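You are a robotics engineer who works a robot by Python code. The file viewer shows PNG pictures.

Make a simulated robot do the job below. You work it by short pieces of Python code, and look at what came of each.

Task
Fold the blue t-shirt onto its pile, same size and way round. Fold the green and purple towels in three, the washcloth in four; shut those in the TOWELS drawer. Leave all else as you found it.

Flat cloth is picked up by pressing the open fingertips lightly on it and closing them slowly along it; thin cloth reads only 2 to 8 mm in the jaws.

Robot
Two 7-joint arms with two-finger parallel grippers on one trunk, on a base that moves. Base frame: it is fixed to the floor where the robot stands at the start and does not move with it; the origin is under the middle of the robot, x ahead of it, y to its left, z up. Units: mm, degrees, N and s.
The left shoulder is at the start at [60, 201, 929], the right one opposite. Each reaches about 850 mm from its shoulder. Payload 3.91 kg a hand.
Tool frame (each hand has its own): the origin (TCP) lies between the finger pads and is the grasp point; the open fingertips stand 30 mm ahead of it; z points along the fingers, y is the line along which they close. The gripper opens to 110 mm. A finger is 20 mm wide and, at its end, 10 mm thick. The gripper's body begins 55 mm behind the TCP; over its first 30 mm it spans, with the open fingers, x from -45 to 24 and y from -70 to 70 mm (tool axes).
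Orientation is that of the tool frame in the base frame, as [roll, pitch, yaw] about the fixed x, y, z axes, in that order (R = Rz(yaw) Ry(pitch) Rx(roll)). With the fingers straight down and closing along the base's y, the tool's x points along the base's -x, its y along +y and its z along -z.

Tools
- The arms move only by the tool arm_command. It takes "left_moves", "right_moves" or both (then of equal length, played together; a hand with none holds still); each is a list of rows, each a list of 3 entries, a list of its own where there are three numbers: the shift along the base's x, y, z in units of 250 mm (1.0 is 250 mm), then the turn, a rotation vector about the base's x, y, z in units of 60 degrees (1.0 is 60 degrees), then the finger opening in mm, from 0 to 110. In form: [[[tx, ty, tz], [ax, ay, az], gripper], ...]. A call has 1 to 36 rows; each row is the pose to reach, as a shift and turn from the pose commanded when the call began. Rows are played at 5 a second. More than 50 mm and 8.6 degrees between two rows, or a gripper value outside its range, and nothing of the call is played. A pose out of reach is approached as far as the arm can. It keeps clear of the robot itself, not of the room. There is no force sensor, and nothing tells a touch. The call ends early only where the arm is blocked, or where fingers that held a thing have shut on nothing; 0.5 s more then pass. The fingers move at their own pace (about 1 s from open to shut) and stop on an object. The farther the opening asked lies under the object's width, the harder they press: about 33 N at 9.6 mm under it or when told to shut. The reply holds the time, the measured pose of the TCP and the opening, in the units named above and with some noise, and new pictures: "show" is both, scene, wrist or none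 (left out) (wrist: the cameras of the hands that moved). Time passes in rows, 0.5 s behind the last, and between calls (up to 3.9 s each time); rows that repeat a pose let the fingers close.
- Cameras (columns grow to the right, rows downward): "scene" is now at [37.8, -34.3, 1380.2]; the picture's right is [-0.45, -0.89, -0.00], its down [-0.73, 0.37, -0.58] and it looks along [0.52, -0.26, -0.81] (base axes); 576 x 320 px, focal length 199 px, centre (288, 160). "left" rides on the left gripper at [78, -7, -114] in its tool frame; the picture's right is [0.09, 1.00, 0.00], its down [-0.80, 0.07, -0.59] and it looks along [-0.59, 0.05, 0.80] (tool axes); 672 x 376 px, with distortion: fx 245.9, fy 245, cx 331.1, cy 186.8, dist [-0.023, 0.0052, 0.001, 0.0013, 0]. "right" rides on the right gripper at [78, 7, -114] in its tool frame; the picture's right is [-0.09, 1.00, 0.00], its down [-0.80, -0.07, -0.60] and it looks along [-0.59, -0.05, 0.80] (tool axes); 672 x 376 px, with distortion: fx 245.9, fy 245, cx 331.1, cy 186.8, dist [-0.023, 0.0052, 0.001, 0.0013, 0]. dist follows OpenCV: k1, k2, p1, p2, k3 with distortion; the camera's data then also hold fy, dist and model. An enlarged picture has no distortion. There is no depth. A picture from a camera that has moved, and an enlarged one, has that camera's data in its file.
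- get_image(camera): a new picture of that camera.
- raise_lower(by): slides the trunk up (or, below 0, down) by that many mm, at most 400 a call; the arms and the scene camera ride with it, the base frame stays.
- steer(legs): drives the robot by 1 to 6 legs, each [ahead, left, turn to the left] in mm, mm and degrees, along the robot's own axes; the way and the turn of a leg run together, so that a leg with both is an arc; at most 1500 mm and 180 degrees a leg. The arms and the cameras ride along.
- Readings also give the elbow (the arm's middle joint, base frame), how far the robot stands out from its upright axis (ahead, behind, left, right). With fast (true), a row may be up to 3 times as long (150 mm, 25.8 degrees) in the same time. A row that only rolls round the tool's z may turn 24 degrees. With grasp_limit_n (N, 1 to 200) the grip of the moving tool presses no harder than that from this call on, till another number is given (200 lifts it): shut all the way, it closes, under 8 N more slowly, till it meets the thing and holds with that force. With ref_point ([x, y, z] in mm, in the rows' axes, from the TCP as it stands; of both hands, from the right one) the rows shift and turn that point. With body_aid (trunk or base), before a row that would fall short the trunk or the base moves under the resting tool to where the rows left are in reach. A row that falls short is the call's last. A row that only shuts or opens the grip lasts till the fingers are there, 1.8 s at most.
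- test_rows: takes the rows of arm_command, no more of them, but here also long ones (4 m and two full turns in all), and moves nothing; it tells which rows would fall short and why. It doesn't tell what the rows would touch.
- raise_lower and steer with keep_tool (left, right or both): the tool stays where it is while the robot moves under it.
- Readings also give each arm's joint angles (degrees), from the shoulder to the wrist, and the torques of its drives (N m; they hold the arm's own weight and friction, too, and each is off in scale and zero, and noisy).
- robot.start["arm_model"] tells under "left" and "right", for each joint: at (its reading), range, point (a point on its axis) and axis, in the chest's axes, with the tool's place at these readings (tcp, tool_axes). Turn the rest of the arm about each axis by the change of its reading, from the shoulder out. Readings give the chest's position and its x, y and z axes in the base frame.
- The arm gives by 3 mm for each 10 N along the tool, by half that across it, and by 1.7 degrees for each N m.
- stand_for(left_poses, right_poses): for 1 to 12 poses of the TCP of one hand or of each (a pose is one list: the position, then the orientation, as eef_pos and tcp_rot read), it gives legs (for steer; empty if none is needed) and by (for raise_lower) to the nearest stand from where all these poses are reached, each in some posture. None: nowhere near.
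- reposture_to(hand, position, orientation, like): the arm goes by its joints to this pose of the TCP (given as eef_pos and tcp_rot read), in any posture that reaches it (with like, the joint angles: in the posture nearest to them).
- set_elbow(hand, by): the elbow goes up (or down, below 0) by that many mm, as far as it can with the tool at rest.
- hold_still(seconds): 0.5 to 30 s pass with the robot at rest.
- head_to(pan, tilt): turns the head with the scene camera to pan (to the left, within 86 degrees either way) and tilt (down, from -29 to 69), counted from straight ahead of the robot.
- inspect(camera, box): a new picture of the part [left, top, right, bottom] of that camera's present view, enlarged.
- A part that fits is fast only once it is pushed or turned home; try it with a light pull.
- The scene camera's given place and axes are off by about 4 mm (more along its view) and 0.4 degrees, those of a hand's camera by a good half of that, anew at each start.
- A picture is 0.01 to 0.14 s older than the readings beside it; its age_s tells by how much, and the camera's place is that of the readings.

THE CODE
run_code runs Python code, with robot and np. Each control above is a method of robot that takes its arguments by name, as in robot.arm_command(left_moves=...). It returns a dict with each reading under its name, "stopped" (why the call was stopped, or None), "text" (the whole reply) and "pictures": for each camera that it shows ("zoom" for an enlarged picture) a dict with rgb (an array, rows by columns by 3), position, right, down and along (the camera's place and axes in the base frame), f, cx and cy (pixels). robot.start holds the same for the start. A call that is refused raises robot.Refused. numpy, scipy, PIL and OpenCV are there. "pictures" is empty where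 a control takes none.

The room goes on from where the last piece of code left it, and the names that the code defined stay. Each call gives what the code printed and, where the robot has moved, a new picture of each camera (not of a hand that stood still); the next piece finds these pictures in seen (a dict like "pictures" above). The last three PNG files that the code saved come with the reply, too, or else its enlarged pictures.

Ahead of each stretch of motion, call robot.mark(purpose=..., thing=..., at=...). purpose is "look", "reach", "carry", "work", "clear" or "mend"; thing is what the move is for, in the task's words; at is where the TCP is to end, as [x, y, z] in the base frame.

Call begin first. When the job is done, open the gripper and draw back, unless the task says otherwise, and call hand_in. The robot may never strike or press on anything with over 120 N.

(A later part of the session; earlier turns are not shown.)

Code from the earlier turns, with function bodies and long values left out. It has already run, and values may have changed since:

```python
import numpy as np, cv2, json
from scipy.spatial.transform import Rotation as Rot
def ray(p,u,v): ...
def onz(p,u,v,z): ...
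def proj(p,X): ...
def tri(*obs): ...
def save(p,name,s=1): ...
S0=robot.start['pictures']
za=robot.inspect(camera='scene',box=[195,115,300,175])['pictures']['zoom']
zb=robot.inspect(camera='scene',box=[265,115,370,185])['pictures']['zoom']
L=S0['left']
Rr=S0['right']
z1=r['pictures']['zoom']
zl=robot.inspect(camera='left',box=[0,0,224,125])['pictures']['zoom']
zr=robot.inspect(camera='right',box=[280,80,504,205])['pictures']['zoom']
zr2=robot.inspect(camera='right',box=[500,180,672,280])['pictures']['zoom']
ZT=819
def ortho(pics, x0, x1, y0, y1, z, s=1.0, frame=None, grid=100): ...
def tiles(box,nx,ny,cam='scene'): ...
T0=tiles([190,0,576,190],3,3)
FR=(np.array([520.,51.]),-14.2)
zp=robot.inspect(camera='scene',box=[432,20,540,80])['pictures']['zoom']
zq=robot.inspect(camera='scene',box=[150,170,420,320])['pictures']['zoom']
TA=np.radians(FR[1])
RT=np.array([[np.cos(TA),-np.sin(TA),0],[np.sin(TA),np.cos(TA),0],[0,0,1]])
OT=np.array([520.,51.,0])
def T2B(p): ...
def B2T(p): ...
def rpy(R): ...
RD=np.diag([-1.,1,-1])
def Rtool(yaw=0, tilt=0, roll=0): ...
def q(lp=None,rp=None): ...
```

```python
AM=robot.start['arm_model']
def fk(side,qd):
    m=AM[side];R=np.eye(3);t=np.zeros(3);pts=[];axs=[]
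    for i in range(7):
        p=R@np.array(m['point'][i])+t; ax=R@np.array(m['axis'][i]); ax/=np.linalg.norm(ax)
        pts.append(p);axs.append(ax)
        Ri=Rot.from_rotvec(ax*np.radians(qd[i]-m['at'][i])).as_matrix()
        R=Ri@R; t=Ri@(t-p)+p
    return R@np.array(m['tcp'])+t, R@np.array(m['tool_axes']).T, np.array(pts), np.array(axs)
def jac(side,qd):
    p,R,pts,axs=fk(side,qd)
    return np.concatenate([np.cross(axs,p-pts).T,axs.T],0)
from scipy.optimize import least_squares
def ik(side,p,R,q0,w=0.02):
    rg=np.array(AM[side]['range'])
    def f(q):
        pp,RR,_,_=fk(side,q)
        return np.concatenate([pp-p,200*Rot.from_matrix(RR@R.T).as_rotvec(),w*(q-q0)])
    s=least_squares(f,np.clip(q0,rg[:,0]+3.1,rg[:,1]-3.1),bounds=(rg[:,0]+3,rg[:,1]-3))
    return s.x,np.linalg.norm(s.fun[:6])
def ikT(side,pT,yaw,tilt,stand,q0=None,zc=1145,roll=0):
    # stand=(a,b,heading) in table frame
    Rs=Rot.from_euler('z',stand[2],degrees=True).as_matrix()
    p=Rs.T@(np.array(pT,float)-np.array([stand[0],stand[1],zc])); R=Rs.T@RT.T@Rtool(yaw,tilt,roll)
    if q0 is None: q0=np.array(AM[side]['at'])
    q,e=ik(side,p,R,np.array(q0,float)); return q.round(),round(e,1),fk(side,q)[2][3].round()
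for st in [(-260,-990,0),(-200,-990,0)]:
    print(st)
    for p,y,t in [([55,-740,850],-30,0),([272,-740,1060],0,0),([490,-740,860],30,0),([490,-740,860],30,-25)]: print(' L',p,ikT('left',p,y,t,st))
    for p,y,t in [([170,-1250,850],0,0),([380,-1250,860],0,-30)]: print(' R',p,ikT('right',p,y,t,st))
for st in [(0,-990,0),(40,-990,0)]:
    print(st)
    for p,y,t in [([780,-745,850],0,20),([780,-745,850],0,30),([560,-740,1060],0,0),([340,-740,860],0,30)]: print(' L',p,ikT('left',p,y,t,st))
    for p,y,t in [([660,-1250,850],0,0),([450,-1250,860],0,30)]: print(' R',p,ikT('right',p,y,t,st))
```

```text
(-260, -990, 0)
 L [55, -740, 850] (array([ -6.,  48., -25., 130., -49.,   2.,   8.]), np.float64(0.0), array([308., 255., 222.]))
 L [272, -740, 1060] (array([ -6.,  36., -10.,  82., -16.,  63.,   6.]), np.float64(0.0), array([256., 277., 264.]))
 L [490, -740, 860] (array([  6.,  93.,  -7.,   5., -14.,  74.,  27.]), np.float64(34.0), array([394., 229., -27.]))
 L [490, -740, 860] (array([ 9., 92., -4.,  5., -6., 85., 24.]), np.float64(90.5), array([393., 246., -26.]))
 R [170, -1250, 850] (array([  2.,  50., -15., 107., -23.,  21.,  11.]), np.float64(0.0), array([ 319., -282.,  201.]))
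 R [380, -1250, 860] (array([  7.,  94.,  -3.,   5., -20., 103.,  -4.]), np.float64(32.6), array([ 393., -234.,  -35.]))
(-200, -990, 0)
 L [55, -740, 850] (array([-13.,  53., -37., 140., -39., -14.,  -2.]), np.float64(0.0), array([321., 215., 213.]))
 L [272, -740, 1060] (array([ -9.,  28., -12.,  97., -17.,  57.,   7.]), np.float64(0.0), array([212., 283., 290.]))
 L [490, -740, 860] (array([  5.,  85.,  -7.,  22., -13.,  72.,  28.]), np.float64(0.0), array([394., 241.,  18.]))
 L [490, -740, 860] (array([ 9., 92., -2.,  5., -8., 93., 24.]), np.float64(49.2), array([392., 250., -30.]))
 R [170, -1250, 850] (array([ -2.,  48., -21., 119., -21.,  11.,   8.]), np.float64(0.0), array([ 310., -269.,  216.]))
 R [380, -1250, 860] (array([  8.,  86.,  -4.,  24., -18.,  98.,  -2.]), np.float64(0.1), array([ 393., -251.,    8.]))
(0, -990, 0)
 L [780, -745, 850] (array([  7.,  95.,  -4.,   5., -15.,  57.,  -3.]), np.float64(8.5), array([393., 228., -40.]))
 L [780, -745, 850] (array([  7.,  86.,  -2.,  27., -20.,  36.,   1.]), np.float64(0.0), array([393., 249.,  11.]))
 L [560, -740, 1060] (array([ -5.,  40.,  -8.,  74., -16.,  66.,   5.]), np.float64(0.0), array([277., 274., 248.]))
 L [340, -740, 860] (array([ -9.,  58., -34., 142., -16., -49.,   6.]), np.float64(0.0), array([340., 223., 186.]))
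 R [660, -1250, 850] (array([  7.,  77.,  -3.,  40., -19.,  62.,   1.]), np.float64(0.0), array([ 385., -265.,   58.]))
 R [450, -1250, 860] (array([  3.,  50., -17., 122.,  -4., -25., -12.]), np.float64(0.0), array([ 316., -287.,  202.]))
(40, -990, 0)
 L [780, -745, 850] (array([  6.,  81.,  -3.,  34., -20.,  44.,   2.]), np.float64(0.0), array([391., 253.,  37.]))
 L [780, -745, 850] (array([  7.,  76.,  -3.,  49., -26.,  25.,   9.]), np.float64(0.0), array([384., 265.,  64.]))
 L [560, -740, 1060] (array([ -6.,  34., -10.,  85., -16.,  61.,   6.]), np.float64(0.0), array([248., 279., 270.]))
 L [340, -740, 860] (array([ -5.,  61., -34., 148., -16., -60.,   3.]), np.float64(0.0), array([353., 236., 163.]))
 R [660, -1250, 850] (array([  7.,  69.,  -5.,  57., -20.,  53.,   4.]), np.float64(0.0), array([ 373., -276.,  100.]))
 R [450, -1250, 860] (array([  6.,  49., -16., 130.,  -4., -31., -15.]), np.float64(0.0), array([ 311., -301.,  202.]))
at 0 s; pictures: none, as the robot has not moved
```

```python
ST={'r':robot.start}
def upd(r,show=True):
    ST['r']=r
    if show: rep()
    return r
def poseT(side,r=None):
    r=r or ST['r']
    return B2T(r[side+'_eef_pos']), Rot.from_euler('xyz',r[side+'_tcp_rot'],degrees=True).as_matrix()
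def standT():
    x,y,h=ST['r']['robot x, y, heading'];p=B2T([x,y,0]);return np.array([p[0],p[1],h-FR[1]])
def rep():
    r=ST['r']
    print('t',r['time'],'stopped',r['stopped'],'stand',standT().round(1),'chest z',r['chest position'][2],'travel',r['trunk travel left (down, up)'])
    for s in ('left','right'):
        p,R=poseT(s);Rt=RT.T@R
        print(' ',s,p.round(1),'z',Rt[:,2].round(2),'y',Rt[:,1].round(2),'grip',r[s+'_grip_width'],'q',r[s+'_joint angles'],'tq',r[s+'_joint torques'])
def leg_to(a,b,h=0):
    s=standT();th=h-s[2]
    d=Rot.from_euler('z',-(s[2]+th/2),degrees=True).apply([a-s[0],b-s[1],0])/np.sinc(np.radians(th)/2/np.pi)
    return [round(float(d[0]),1),round(float(d[1]),1),round(float(th),1)]
robot.mark(purpose='reach',thing='blue t-shirt',at=T2B([110,-1330,1125]).round().tolist())
upd(robot.raise_lower(by=215))
lg=leg_to(-220,-990);print(lg)
rr=upd(robot.steer(legs=[lg]));print(rr['text'])
```

```text
t 3.2 stopped None stand [-493.1 -176.9   14.1] chest z 1143.4 travel [-588.0, 2.0]
  left [ -22.5 -111.8 1124.8] z [-0.  0. -1.] y [-0.25  0.97  0.  ] grip 110.0 q [-38.7, 44.4, -3.9, 75.0, -14.0, 73.3, 41.2] tq [-4.68, -15.98, 1.84, -5.87, -0.2, 0.01, -0.1]
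  right [ -76.7 -434.9 1127.5] z [-0.  0. -1.] y [-0.25  0.97  0.  ] grip 110.0 q [12.7, -0.9, -2.5, 111.2, -21.2, 65.8, -7.1] tq [-2.11, -6.17, 2.38, -5.86, 0.1, 0.09, -0.01]
[171.6, -842.6, -14.1]
t 8.1 stopped None stand [-2.144e+02 -9.818e+02  3.000e-01] chest z 1143.5 travel [-588.0, 2.0]
  left [  254.7 -1036.   1125. ] z [-0.  0. -1.] y [-0.  1.  0.] grip 110.0 q [-38.7, 44.4, -3.9, 74.9, -14.0, 73.3, 41.3] tq [-4.24, -15.06, 1.63, -5.79, -0.1, -0.11, -0.04]
  right [  123.8 -1336.   1128.4] z [-0.  0. -1.] y [-0.  1.  0.] grip 110.0 q [12.6, -0.9, -2.5, 111.0, -21.2, 66.0, -7.1] tq [-1.61, -5.55, 2.44, -5.71, 0.04, -0.01, 0.02]
time: 8.1
left_eef_pos: [512.8, -1015.8, 1125.0]
left_tcp_rot: [179.9, -0.2, 166.0]
left_grip_width: 110.0
left_joint angles: [-38.7, 44.4, -3.9, 74.9, -14.0, 73.3, 41.3]
left_joint torques: [-4.24, -15.06, 1.63, -5.79, -0.1, -0.11, -0.04]
left_elbow: [342.0, -769.0, 1421.0]
right_eef_pos: [312.3, -1274.5, 1128.4]
right_tcp_rot: [179.8, -0.1, 165.9]
right_grip_width: 110.0
right_joint angles: [12.6, -0.9, -2.5, 111.0, -21.2, 66.0, -7.1]
right_joint torques: [-1.61, -5.55, 2.44, -5.71, 0.04, -0.01, 0.02]
right_elbow: [45.0, -1170.0, 1462.0]
trunk travel left (down, up): [-588.0, 2.0]
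robot x, y, heading: [71.3, -848.2, -13.9]
stands out: [520.0, 290.0, 300.0, 420.0]
chest position: [70.4, -852.1, 1143.5]
chest axes: [[0.97, -0.2432, -0.0015], [0.2432, 0.97, 0.0011], [0.0012, -0.0015, 1.0]]
head pan, tilt: [-26.6, 54.4]
at 8 s; pictures: scene, right, left
```

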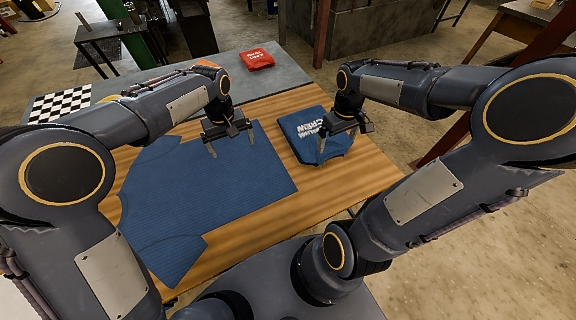

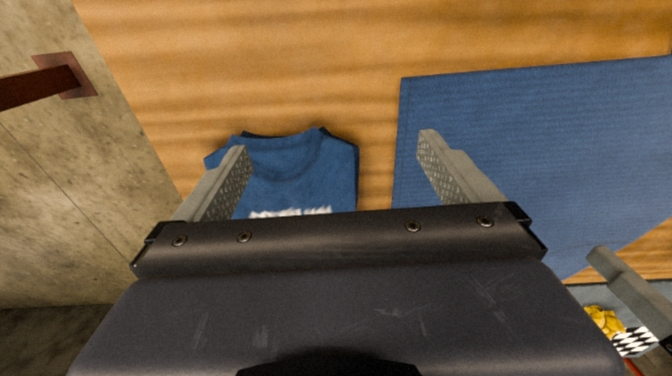

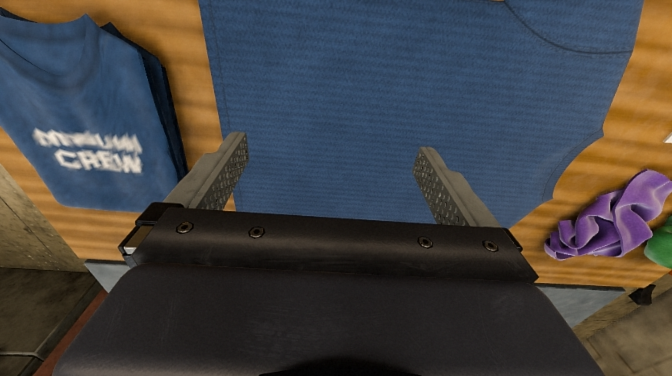

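```python
np.set_printoptions(suppress=True,linewidth=160)
S1=dict(seen)
T1=tiles([90,90,420,310],3,3)
save(ortho(T1,-50,850,-1800,-450,ZT+1,1.0,frame=FR),'a.png')
pl=robot.inspect(camera='left',box=[0,0,230,230])['pictures']['zoom']; save(pl,'b.png',2)
ps=robot.inspect(camera='scene',box=[262,98,372,172])['pictures']['zoom']; save(ps,'c.png',2)
pr=robot.inspect(camera='right',box=[190,60,430,225])['pictures']['zoom']
```

```text
at 8 s; pictures: a.png, b.png, c.png
```

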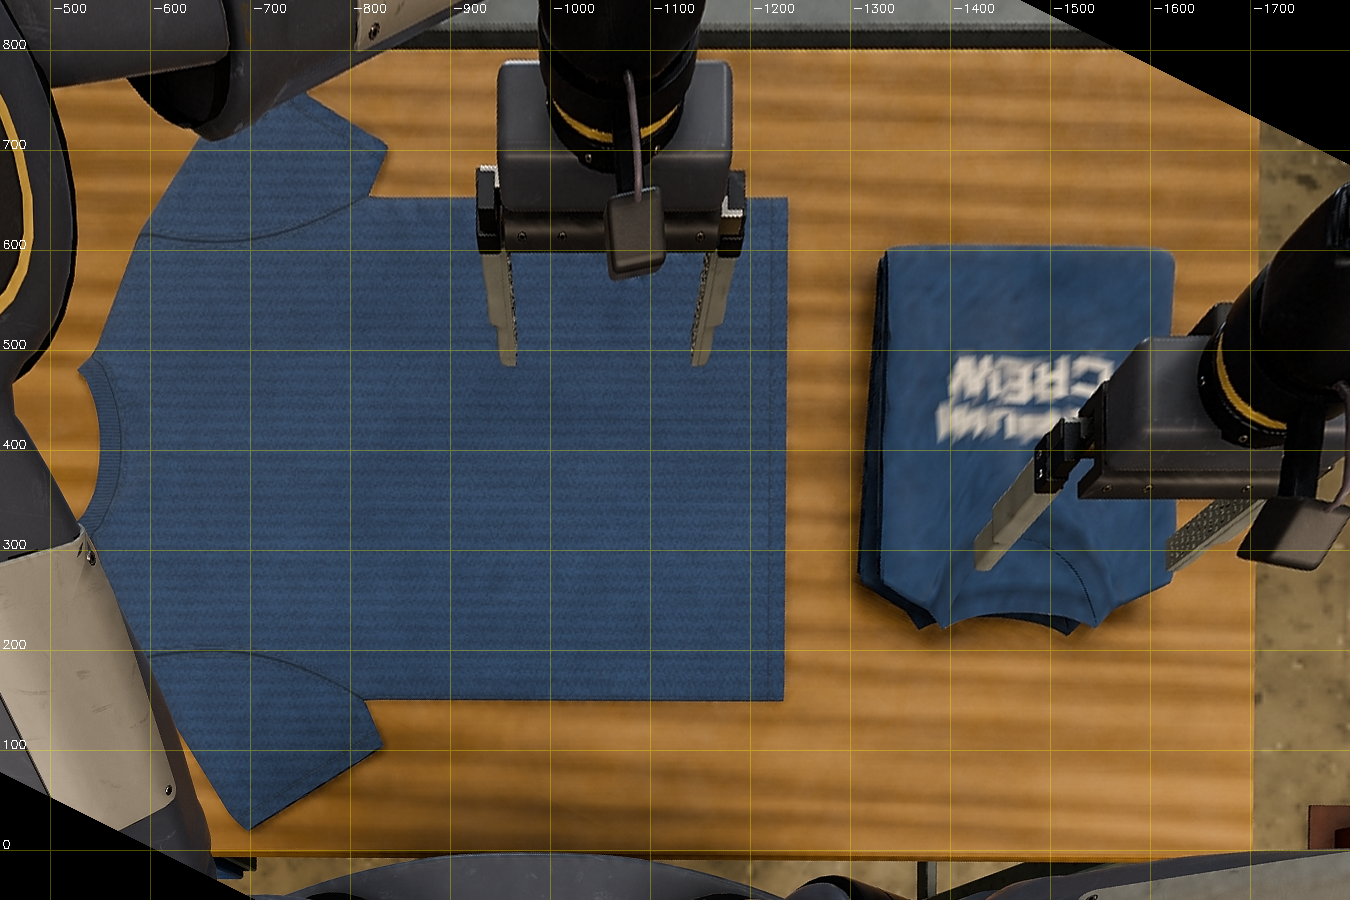

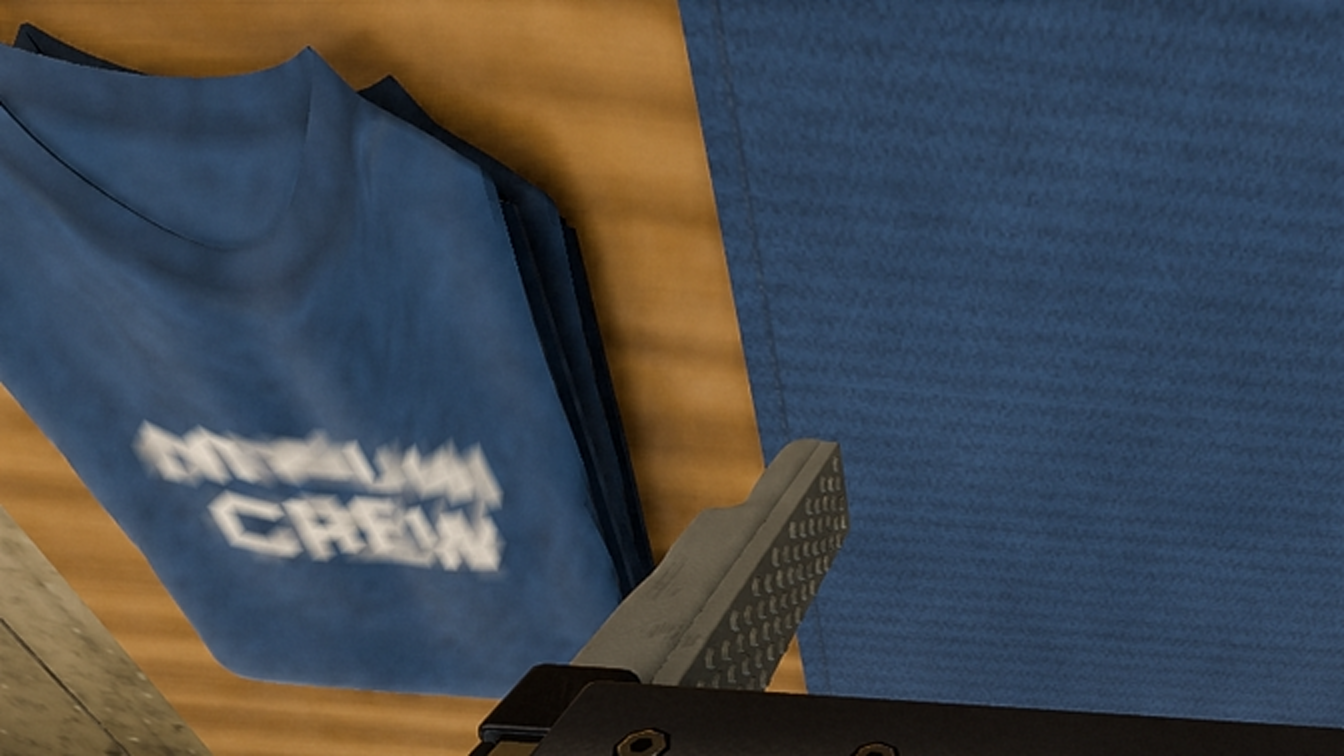

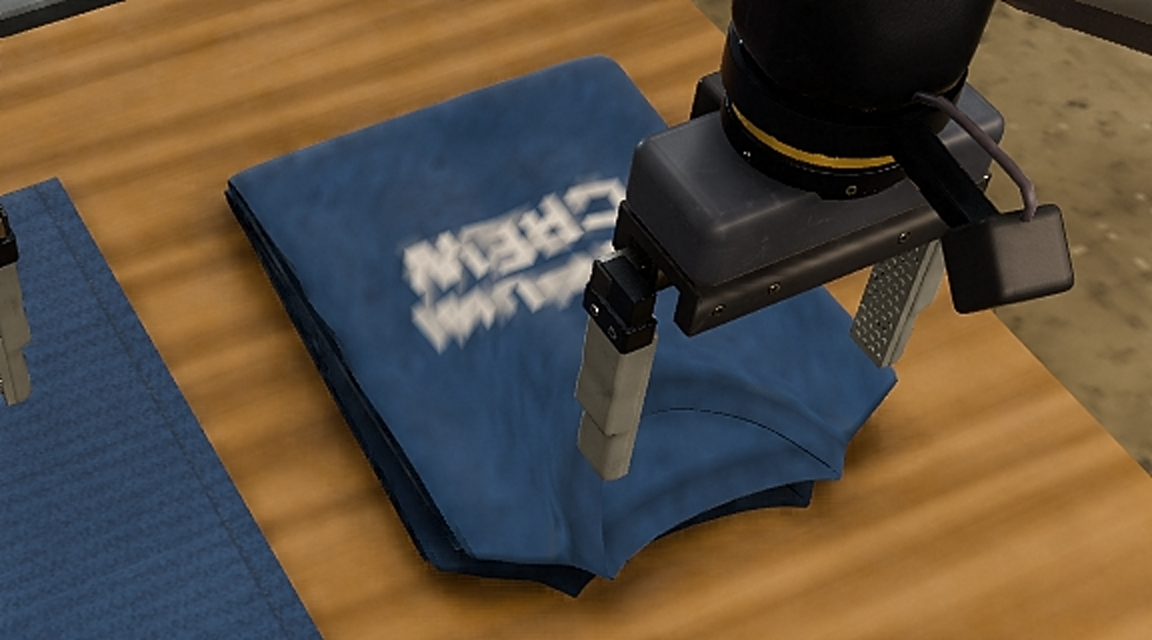

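```python
save(pr,'a.png',2)
TL1=tiles([0,0,672,230],3,2,'left');TR1=tiles([150,0,672,230],3,2,'right')
save(ortho(TL1,-50,850,-1800,-450,ZT+1,1.0,frame=FR),'b.png')
save(ortho(TR1,-50,850,-1800,-450,ZT+1,1.0,frame=FR),'c.png')
```

```text
at 8 s; pictures: a.png, b.png, c.png
```

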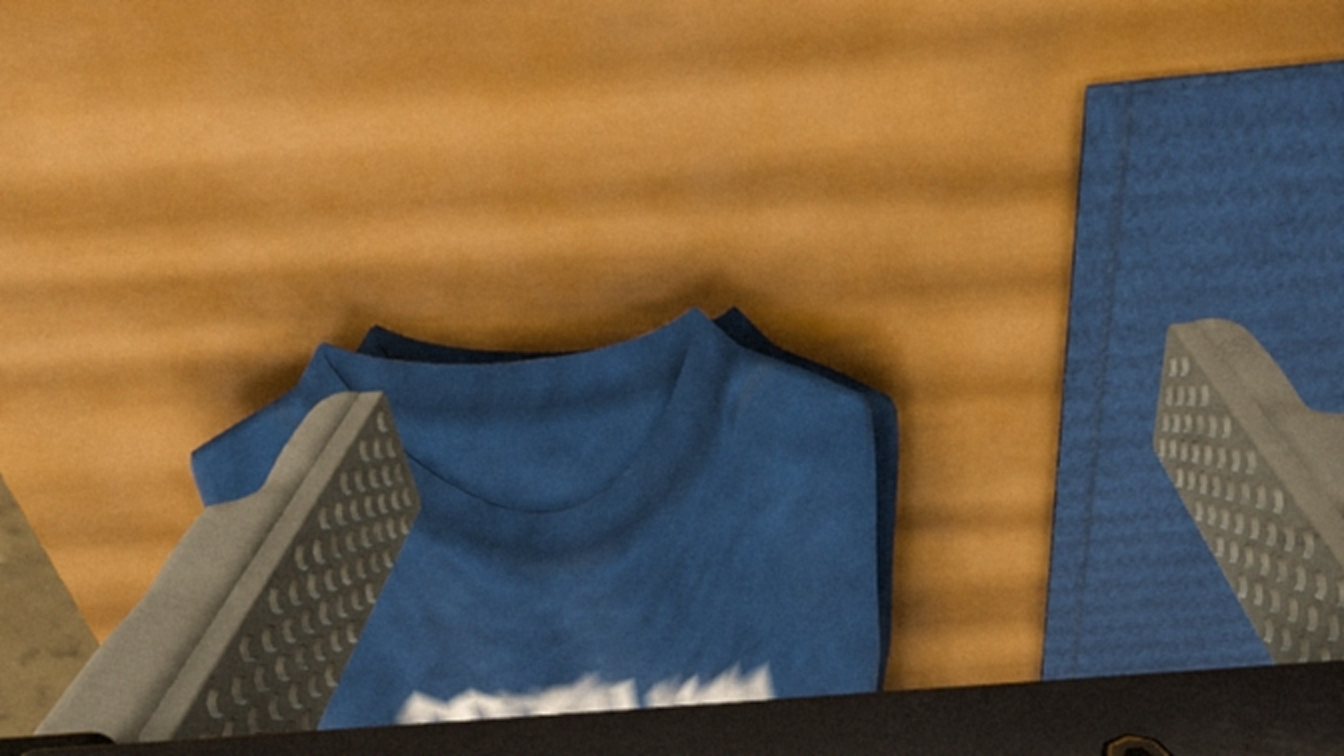

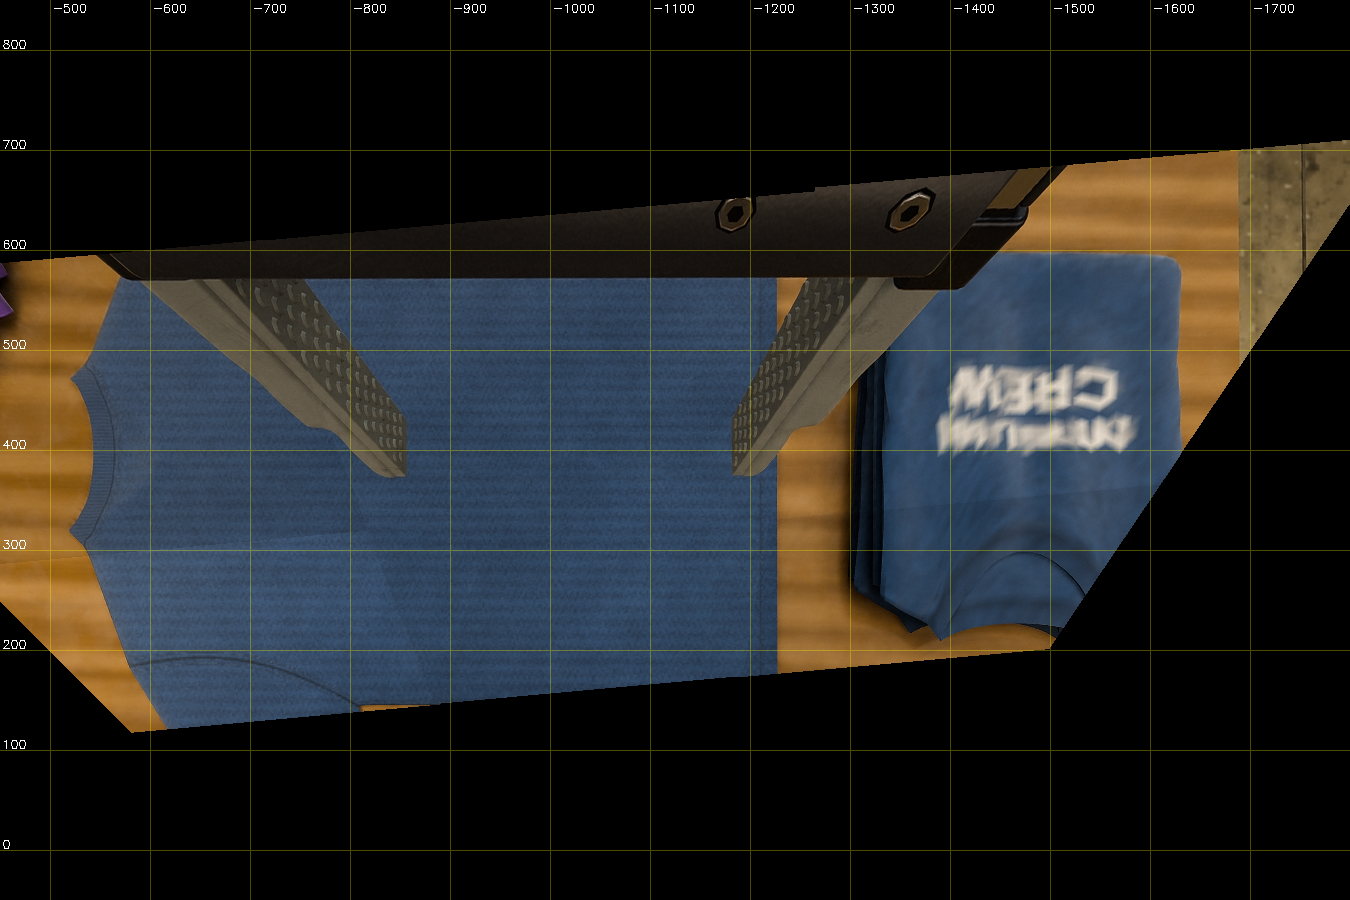

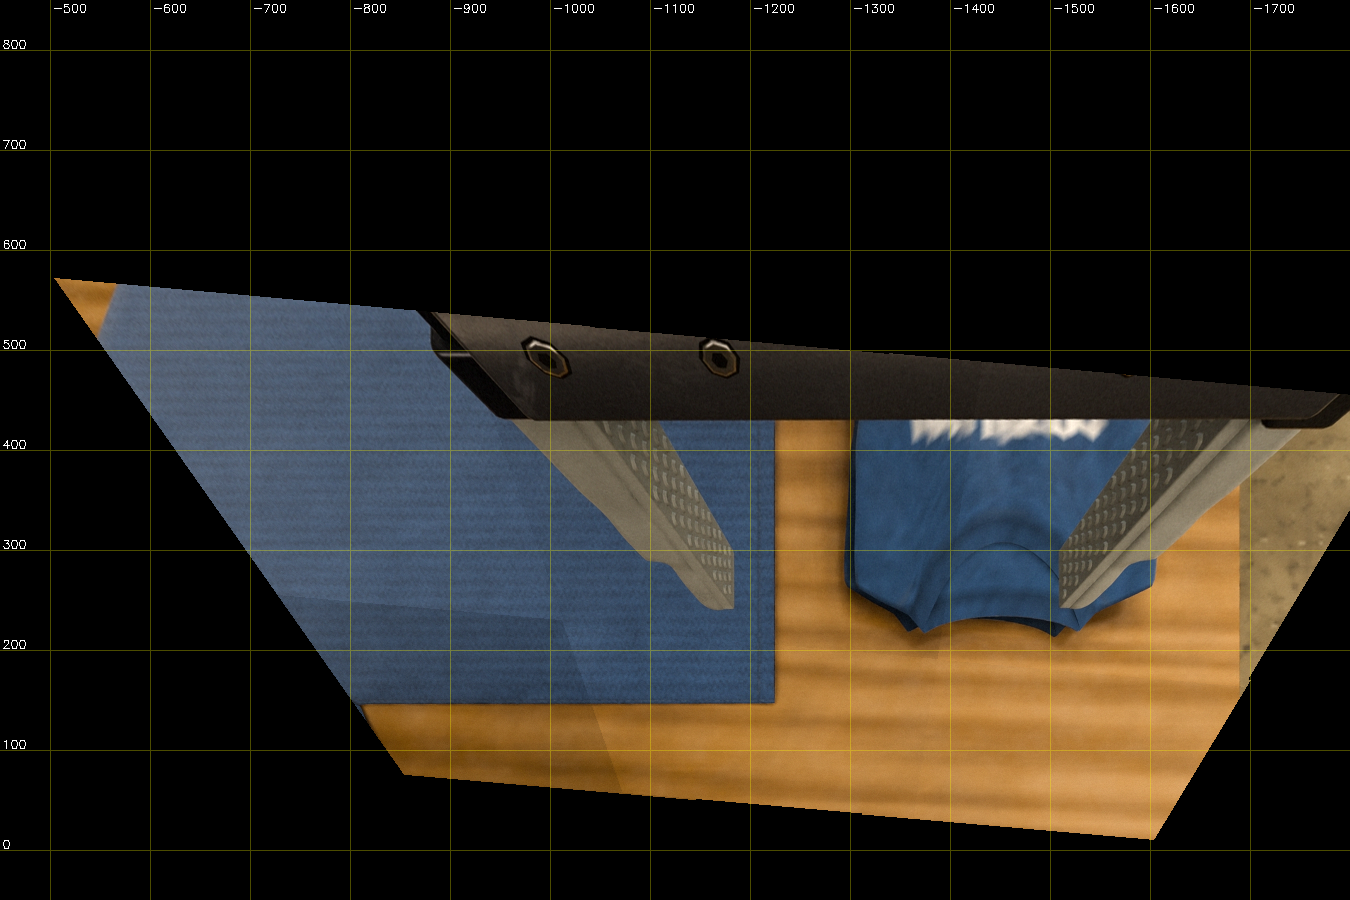

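```python
def px_of(p,a,b,z): return proj(p,T2B([a,b,z]))[0][0]
OBS=[] # (cam, pic, uv, name)
def ob(cam,p,name,u,v): OBS.append((cam,p,np.array([u,v],float),name))
def obT(cam,p,name,a,b,z): u,v=px_of(p,a,b,z); ob(cam,p,name,u,v)
for n,a,b in [('s_fh',670,-1272.9),('s_fa',668.6,-835.7),('s_fl',730,-858.6),('s_cf',492.9,-538.6),('s_cn',331.4,-535.7),('s_nt',22.9,-712.9),('s_ft',808,-722)]: obT('scene',S0['scene'],n,a,b,819)
for n,a,b in [('s_fh',652,-1238),('s_nh',149,-1234),('s_fa',653,-819),('s_fl',703,-838),('s_cf',480,-528),('s_nt',21,-700),('s_nl',105,-834),('s_na',151,-814)]: obT('scene',S1['scene'],n,a,b,820)
for n,a,b in [('s_cf',471,-520),('s_cn',320,-519),('s_na',144.5,-811)]: obT('left',S1['left'],n,a,b,820)
for n,a,b in [('s_nh',147,-1225),('s_na',146,-810)]: obT('right',S1['right'],n,a,b,820)
ob('right',Rr,'s_nt',129/2,339/2)
for c,p,n,u,v in [('right',zr2,'wc',521,435),('left',L,'wc',606,326),('scene',za,'wc',495,348),
  ('left',zl,'rust',872,203),('right',zr,'rust',594,359),('scene',zb,'rust',419,465),
  ('left',zl,'Lc',160,117),('right',zr,'Lc',465,507),('left',zl,'Ec',435,209),('right',zr,'Ec',603,526),
  ('left',zl,'labTL',1221,498),('scene',za,'labTL',853,444),('left',zl,'labBL',1329,434),('scene',za,'labBL',863,526),
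  ('right',zr,'labTR',137,491),('scene',zb,'labTR',685,292),('right',zr,'labBR',157,375),('scene',zb,'labBR',667,365),
  ('left',L,'wfr',130,555),('scene',z1,'wfr',616,256),
  ('left',pl,'p_cl',309,46),('right',pr,'p_cl',697,307),('scene',ps,'p_cl',611,578),
  ('left',pl,'p_cl0',390,75),('right',pr,'p_cl0',736,307),('scene',ps,'p_cl0',576,597),
  ('right',pr,'p_cr',322,343),('scene',ps,'p_cr',839,478),
  ('left',pl,'p_cr0',26,22),('right',pr,'p_cr0',375,324),('scene',ps,'p_cr0',809,506),
  ('left',pl,'p_sl',485,171),('right',pr,'p_sl',868,396),('scene',ps,'p_sl',470,557),
  ('right',pr,'p_sr',191,455),('scene',ps,'p_sr',897,379),
  ('left',pl,'p_W',499,571),('scene',ps,'p_W',402,245),('scene',zp,'p_W',372,258),
  ('left',pl,'p_fr',232,677),('scene',ps,'p_fr',608,57),('scene',zp,'p_fr',582,138),
  ('scene',ps,'p_fl',229,179),('scene',zp,'p_fl',112,188)]: ob(c,p,n,u/2,v/2)
CAL={'scene':np.zeros(6),'left':np.zeros(6),'right':np.zeros(6)}
def corr(p,c):
    q=dict(p);M=np.stack([p['right'],p['down'],p['along']],1)
    M2=M@Rot.from_rotvec(np.radians(c[3:])).as_matrix()
    q['position']=np.array(p['position'])+M@c[:3];q['right'],q['down'],q['along']=M2.T
    return q
def BA(verbose=True):
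    names=sorted(set(o[3] for o in OBS));X0=[]
    for n in names:
        oo=[o for o in OBS if o[3]==n]
        X0.append(tri(*[(o[1],*o[2]) for o in oo])[0] if len(oo)>1 and not n.startswith('s_') else onz(oo[0][1],*oo[0][2],823))
    cams=list(CAL)
    def f(x):
        res=[];C={c:x[6*i:6*i+6] for i,c in enumerate(cams)};X=x[19:].reshape(-1,3)
        for c,p,uv,n in OBS:
            e=(proj(corr(p,C[c]),X[names.index(n)])[0][0]-uv)/p['f']/0.0022
            res+=list(e)
        for c in cams:
            res+=list(C[c]/(np.array([4,4,6,.4,.4,.4])*(1 if c=='scene' else .55)))
        for i,n in enumerate(names):
            if n.startswith('s_'): res.append((X[i,2]-x[18])/0.7)
        return np.array(res)
    s=least_squares(f,np.concatenate([np.zeros(18),[823],np.ravel(X0)]),loss='soft_l1')
    for i,c in enumerate(cams): CAL[c]=s.x[6*i:6*i+6]
    PT={n:B2T(x) for n,x in zip(names,s.x[19:].reshape(-1,3))}
    if verbose:
        print({c:CAL[c].round(2) for c in CAL},'zshirt',s.x[18],'rms',np.sqrt(np.mean(s.fun**2)))
        for n in names: print(n,PT[n].round(1),[round(float(np.linalg.norm(s.fun[2*i:2*i+2])),1) for i,o in enumerate(OBS) if o[3]==n])
    return PT
PT=BA()
```

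```text
{'scene': array([ 0.84,  0.02,  4.63, -0.36, -0.55, -0.23]), 'left': array([ 0.41,  0.11,  0.31, -0.05, -0.03,  0.12]), 'right': array([-0.03,  0.06, -1.24,  0.  , -0.04,  0.03])} zshirt 820.9336810202011 rms 0.41380714198299917
Ec [  -1.2 -358.2  762. ] [0.2, 0.2]
Lc [  -3.1 -389.4  766.9] [0.7, 1.3]
labBL [  -0.5 -237.   719.5] [0.0, 0.1]
labBR [  -1.8 -457.3  721.8] [0.1, 0.2]
labTL [  -0.3 -236.6  771.2] [0.0, 0.1]
labTR [  -1.1 -457.1  773.2] [0.1, 0.2]
p_W [  460.2 -1378.8   853.4] [0.5, 0.9, 0.5]
p_cl [  208.3 -1370.7   842.2] [0.3, 0.2, 0.5]
p_cl0 [  217.6 -1357.2   822. ] [0.4, 0.5, 0.0]
p_cr [  212.3 -1520.1   837.3] [0.2, 0.5]
p_cr0 [  211.9 -1503.2   821.7] [0.4, 0.4, 0.3]
p_fl [  567.1 -1312.    847.3] [0.3, 0.3]
p_fr [  556.4 -1578.8   855.1] [1.1, 1.1, 2.4]
p_sl [  246.3 -1307.8   853.5] [0.2, 0.4, 0.7]
p_sr [  255.6 -1590.3   839. ] [0.1, 0.2]
rust [  -0.8 -345.5  674.1] [0.0, 0.0, 0.0]
s_cf [ 472.6 -520.3  821. ] [0.5, 0.0, 0.2]
s_cn [ 321.  -519.7  820.9] [1.1, 0.5]
s_fa [ 644.8 -808.5  820.8] [0.6, 0.4]
s_fh [  642.8 -1225.2   821. ] [0.5, 0.5]
s_fl [ 696.7 -827.   820.9] [1.2, 0.9]
s_ft [ 778.1 -694.9  820.9] [0.0]
s_na [ 145.7 -810.3  820.9] [1.4, 0.5, 0.1]
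s_nh [  146.5 -1225.1   820.9] [0.4, 0.1]
s_nl [ 101.3 -828.6  820.9] [0.0]
s_nt [  17.6 -695.1  820.9] [0.7, 0.5, 0.3]
wc [  26.1 -123.   824.2] [0.5, 0.3, 0.5]
wfr [ 321.6 -397.   823.9] [0.1, 0.1]
at 8 s; pictures: none, as the robot has not moved
```

```python
from scipy.spatial.transform import Slerp
from scipy.interpolate import PchipInterpolator
CMD={}
def sync(sides=('left','right')):
    for s in sides:
        p,R=poseT(s); g=CMD[s][2] if s in CMD else ST['r'][s+'_grip_width']
        CMD[s]=(p,R,g)
sync()
def rows_of(side,poses):
    p0,R0,_=CMD[side];out=[]
    for p,R,g in poses:
        out.append([(RT@(np.array(p)-p0)/250).tolist(),(Rot.from_matrix(R@R0.T).as_rotvec(degrees=True)/60).tolist(),float(g)])
    return out
def path(side,wps,n=None,step=40,astep=7,ease=True,start=None):
    # wps: list of (p,R,g); smooth path through them from the commanded pose
    W=[start or CMD[side]]+[(np.array(p,float),R,g) for p,R,g in wps]
    d=[max(np.linalg.norm(W[i+1][0]-W[i][0])/step,np.degrees(Rot.from_matrix(W[i+1][1]@W[i][1].T).magnitude())/astep,0.05) for i in range(len(W)-1)]
    t=np.concatenate([[0],np.cumsum(d)])
    P=PchipInterpolator(t,np.array([w[0] for w in W]));SL=Slerp(t,Rot.from_matrix([w[1] for w in W]));G=[w[2] for w in W]
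    def mk(n):
        u=np.arange(1,n+1)/n
        if ease and n>3: u=u-0.5*np.sin(2*np.pi*u)/(2*np.pi)*np.minimum(1,6/n)
        tt=np.clip(u*t[-1],0,t[-1])
        return [(P(x),SL(x).as_matrix(),float(np.interp(x,t,G))) for x in tt]
    if n is not None: return mk(n)
    n=max(1,int(np.ceil(t[-1])))
    while True:
        o=mk(n);q=[W[0]]+o
        if all(np.linalg.norm(q[i+1][0]-q[i][0])<48.5 and np.degrees(Rot.from_matrix(q[i+1][1]@q[i][1].T).magnitude())<8.4 for i in range(n)): return o
        n+=1
def both(wl,wr,**k):
    n=max(len(path('left',wl,**k)),len(path('right',wr,**k)))
    return path('left',wl,n=n,**k),path('right',wr,n=n,**k)
def test(l=None,r=None):
    kw={}
    if l: kw['left_moves']=rows_of('left',l)
    if r: kw['right_moves']=rows_of('right',r)
    t=robot.test_rows(**kw)['text'];print(t);return t
def go(l=None,r=None,show=True,**k):
    n=max(len(l or []),len(r or []))
    if l and len(l)<n: l=l+[l[-1]]*(n-len(l))
    if r and len(r)<n: r=r+[r[-1]]*(n-len(r))
    for i in range(0,n,36):
        kw=dict(k)
        if l: kw['left_moves']=rows_of('left',l[i:i+36])
        if r: kw['right_moves']=rows_of('right',r[i:i+36])
        res=robot.arm_command(**kw);ST['r']=res
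        if l: x=l[i:i+36][-1];CMD['left']=(np.array(x[0],float),x[1],x[2])
        if r: x=r[i:i+36][-1];CMD['right']=(np.array(x[0],float),x[1],x[2])
        extra=[ln for ln in res['text'].split('\n') if ln.split(':')[0] not in res]
        if extra: print('NOTE',extra)
        if res['stopped']: print('STOPPED',res['stopped']);break
    if show:
        rep()
        for s in ('left','right'): print('  err',s,(poseT(s)[0]-CMD[s][0]).round(1))
    return res
def mark(pur,thing,pT): robot.mark(purpose=pur,thing=thing,at=T2B(pT).round().tolist())
def cal(p,cam): return corr(p,CAL[cam])
def shot(cam,box=None):
    if box is None: return cal(robot.get_image(camera=cam)['pictures'][cam],cam)
    return cal(robot.inspect(camera=cam,box=[int(x) for x in box])['pictures']['zoom'],cam)
def topview(a0,a1,b0,b1,z=821,s=1.0,cam='scene',n=3,grid=50):
    p=shot(cam)
    if cam=='scene':
        uv,_=proj(p,[T2B([a,b,z]) for a in (a0,a1) for b in (b0,b1)])
        box=[max(0,uv[:,0].min()-3),max(0,uv[:,1].min()-3),min(576,uv[:,0].max()+3),min(320,uv[:,1].max()+3)]
        T=[cal(t,cam) for t in tiles(box,n,n,cam)]
    else: T=[cal(t,cam) for t in tiles([0,0,672,376],2,2,cam)]
    ST['tiles_'+cam]=T;ST['full_'+cam]=p
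    return ortho(T,a0,a1,b0,b1,z,s,frame=FR,grid=grid)
tip=np.array([17.6,-695.1]);low=np.array([101.3,-828.6]);cd=(low-tip)/np.linalg.norm(low-tip);inn=np.array([-cd[1],cd[0]])
gL=tip+cd*37+inn*12;print(gL,np.degrees(np.arctan2(inn[1],inn[0])))
gR=np.array([146.5+11,-1225+35])
l,r_=both([([gL[0]+25,gL[1]-15,960],Rtool(28),50),([*gL,872],Rtool(32),44)],[([gR[0],gR[1]-10,960],Rtool(0),50),([*gR,872],Rtool(0),44)])
print(len(l));t=test(l,r_)
```

```text
[  47.42125106 -720.07384602] 32.086325728724894
13
every row is in reach
at 8 s; pictures: scene
```

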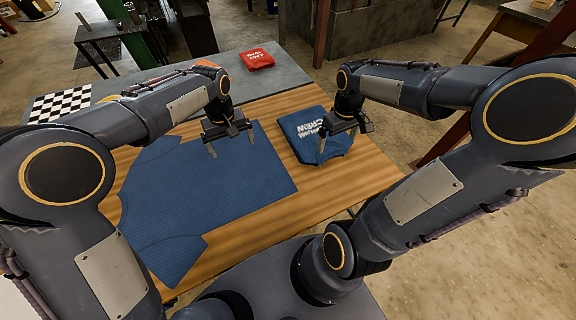

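```python
mark('reach','blue t-shirt',[*gL,872])
res=go(l,r_)
```

```text
t 12.1 stopped None stand [-214.4 -981.8    0.3] chest z 1143.5 travel [-588.0, 2.0]
  left [  47.1 -719.1  872.3] z [ 0.  0. -1.] y [-0.53  0.85  0.  ] grip 43.1 q [-7.9, 42.4, -33.2, 140.5, -30.6, -4.9, 45.8] tq [-3.53, -10.12, -0.07, 1.02, -0.1, -0.14, -0.08]
  right [  157.1 -1189.    873.2] z [-0.  0. -1.] y [-0.  1.  0.] grip 43.1 q [-4.0, 44.6, -10.4, 121.7, -45.1, 18.1, 40.2] tq [-3.78, -11.24, 1.51, -1.4, 0.02, -0.01, -0.02]
  err left [-0.3  1.   0.3]
  err right [-0.4  1.   1.2]
at 12 s; pictures: scene, right, left
```

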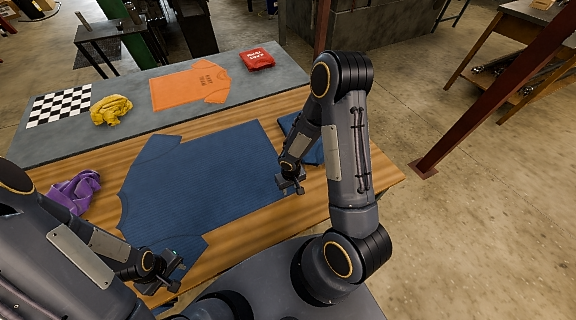

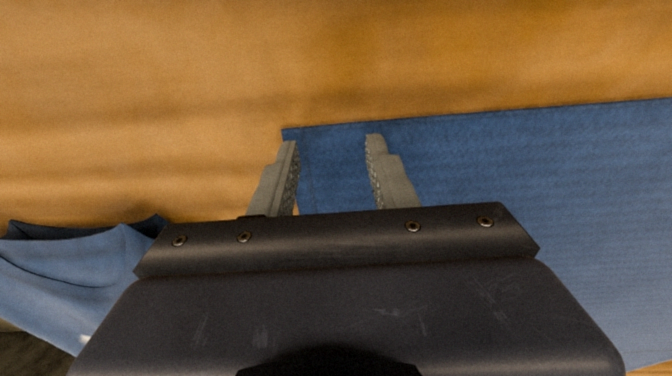

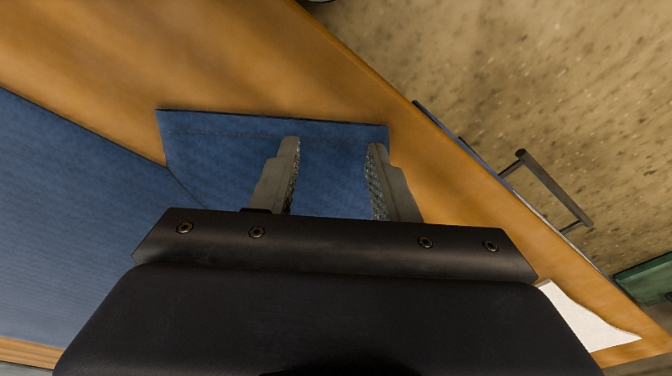

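```python
hl=robot.inspect(camera='left',box=[140,60,420,215])['pictures']['zoom']; save(hl,'a.png',2)
hr=robot.inspect(camera='right',box=[260,105,420,195])['pictures']['zoom']; save(hr,'b.png',2)
save(topview(-50,850,-1400,-450),'c.png')
```

```text
at 12 s; pictures: a.png, b.png, c.png
```

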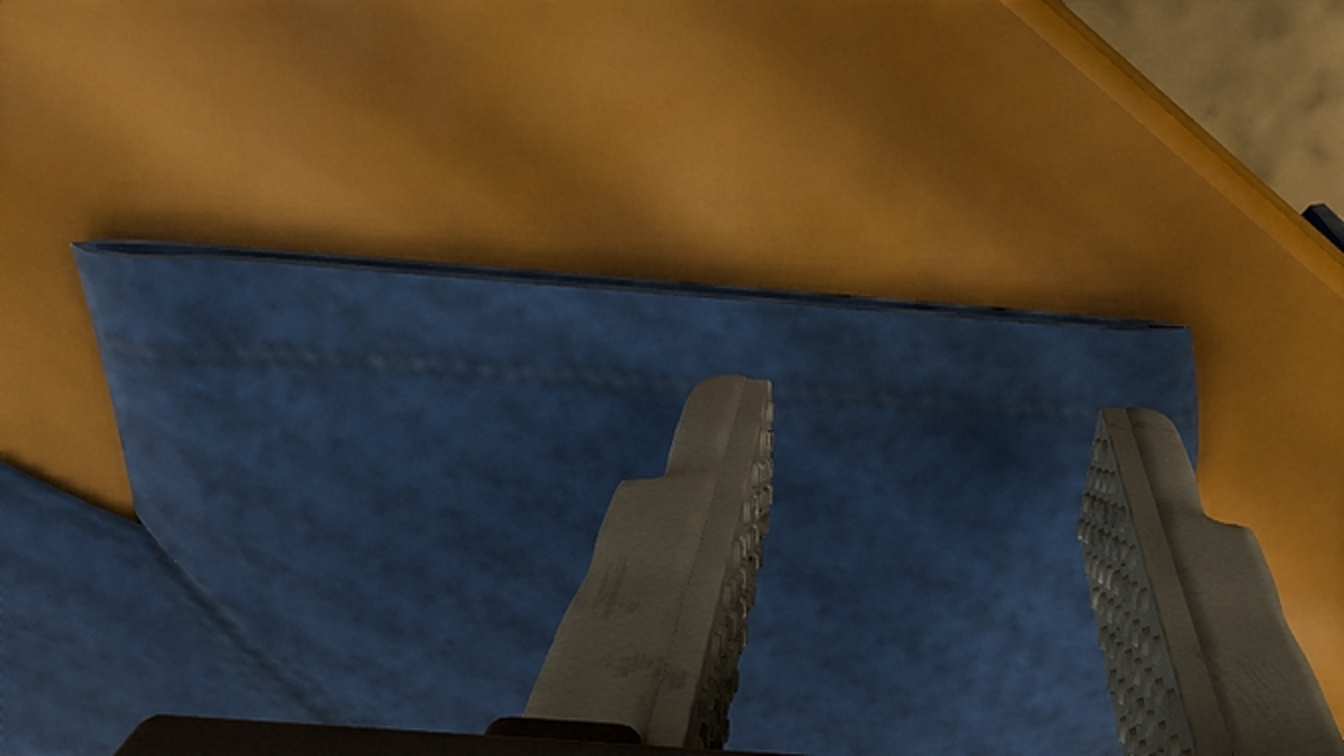

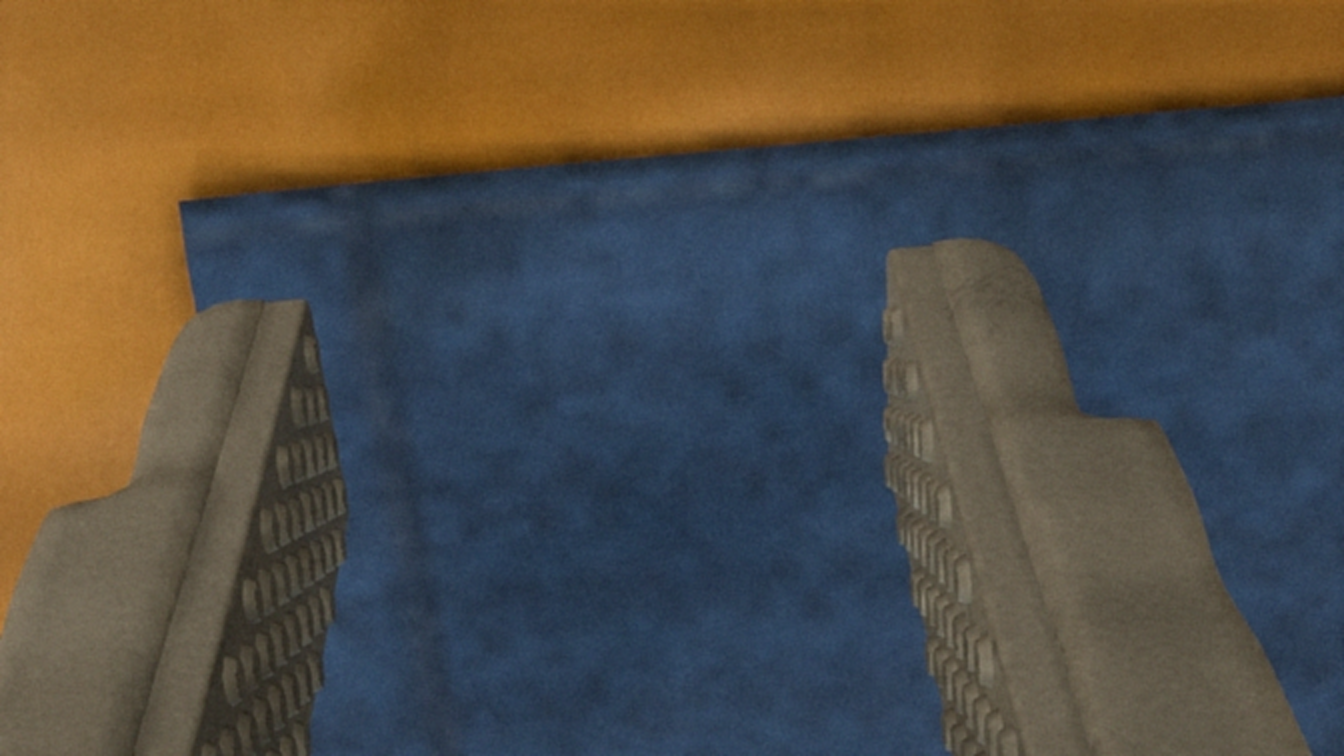

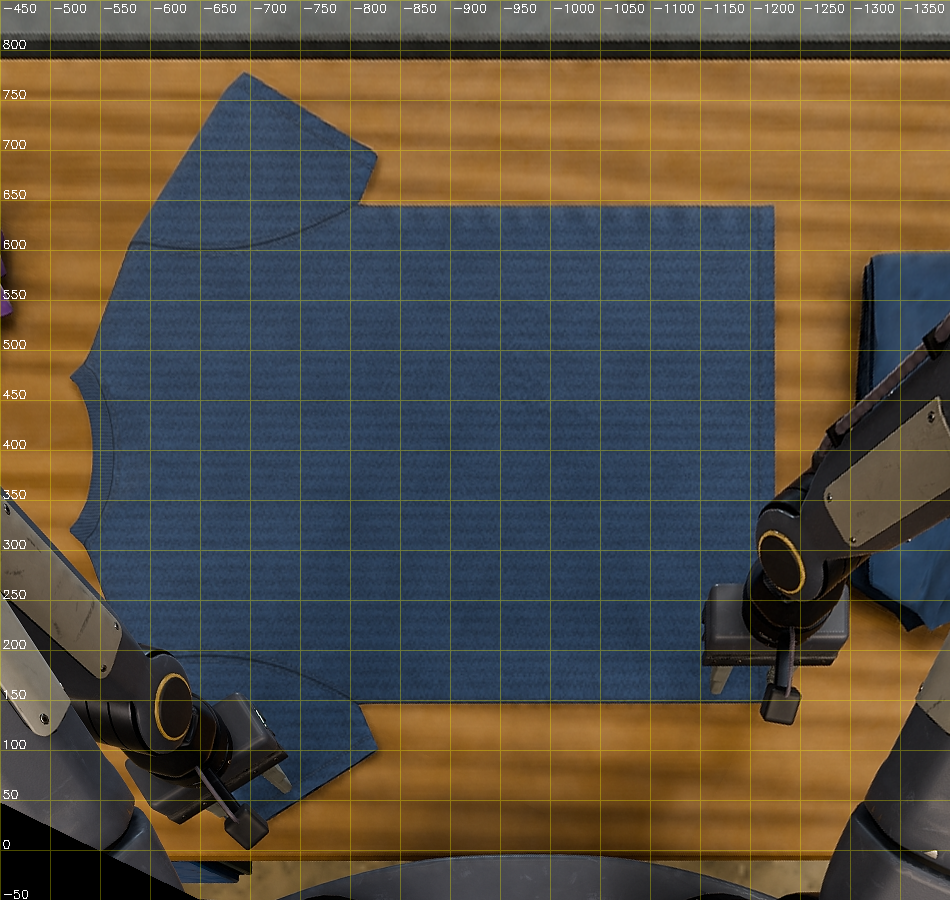

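```python
ob('left',hl,'s_nt',1189/2,327/2);ob('left',hl,'s_nl',72/2,243/2);ob('left',hl,'s_na',140/2,522/2);ob('right',hr,'s_nh',180/2,202/2)
PT=BA(False)
print(CAL)
for n in PT:
    if n.startswith('s_'): print(n,PT[n].round(1))
def force(side,r,r0):
    J=jac(side,r[side+'_joint angles']);dt=np.array(r[side+'_joint torques'])-np.array(r0[side+'_joint torques'])
    F=np.linalg.lstsq(J[:3].T/1000,dt,rcond=None)[0]
    return F.round(1)
```

```text
{'scene': array([ 1.64524878,  0.49243737,  2.52227714, -0.38630455, -0.58590834, -0.22973216]), 'left': array([ 0.09146947, -0.53326912, -1.08255842, -0.03817413,  0.06879758,  0.17819127]), 'right': array([-0.19707552, -0.93325675, -2.94309716, -0.02563239,  0.03454445,  0.093936  ])}
s_cf [ 470.8 -519.7  822.6]
s_cn [ 319.4 -519.3  822.6]
s_fa [ 642.4 -807.6  822.5]
s_fh [  640.3 -1223.9   822.6]
s_fl [ 694.3 -826.1  822.6]
s_ft [ 774.5 -693.7  822.6]
s_na [ 144.2 -809.2  822.3]
s_nh [  145.2 -1224.3   822.6]
s_nl [ 100.8 -829.6  822.9]
s_nt [  14.7 -693.5  822.7]
at 12 s; pictures: none, as the robot has not moved
```

```python
gL=np.array([45.0,-719.5]);gR=np.array([156.0,-1191.0])
r0=ST['r']
l=[([*gL,z],Rtool(32),44) for z in (860,854,851.5)];r_=[([*gR,z],Rtool(0),44) for z in (860,854,851)]
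res=go(l,r_)
print(force('left',res,r0),force('right',res,r0))
```

```text
t 13.2 stopped None stand [-214.4 -981.8    0.3] chest z 1143.5 travel [-588.0, 2.0]
  left [  46.2 -718.8  869.5] z [ 0.  0. -1.] y [-0.53  0.85  0.  ] grip 43.1 q [-7.7, 43.2, -33.3, 140.5, -30.5, -5.7, 45.7] tq [-3.34, -10.65, -0.11, 0.45, -0.14, -0.05, -0.04]
  right [  154.9 -1189.5   861.3] z [-0.  0. -1.] y [-0.  1.  0.] grip 43.1 q [-4.8, 46.9, -12.2, 121.6, -46.0, 15.5, 41.3] tq [-4.04, -11.24, 1.45, -1.4, 0.03, 0.0, 0.01]
  err left [ 1.2  0.7 18. ]
  err right [-1.1  1.5 10.3]
[0.8 0.9 1.2] [-0.   0.2  0.2]
at 13 s; pictures: scene, right
```

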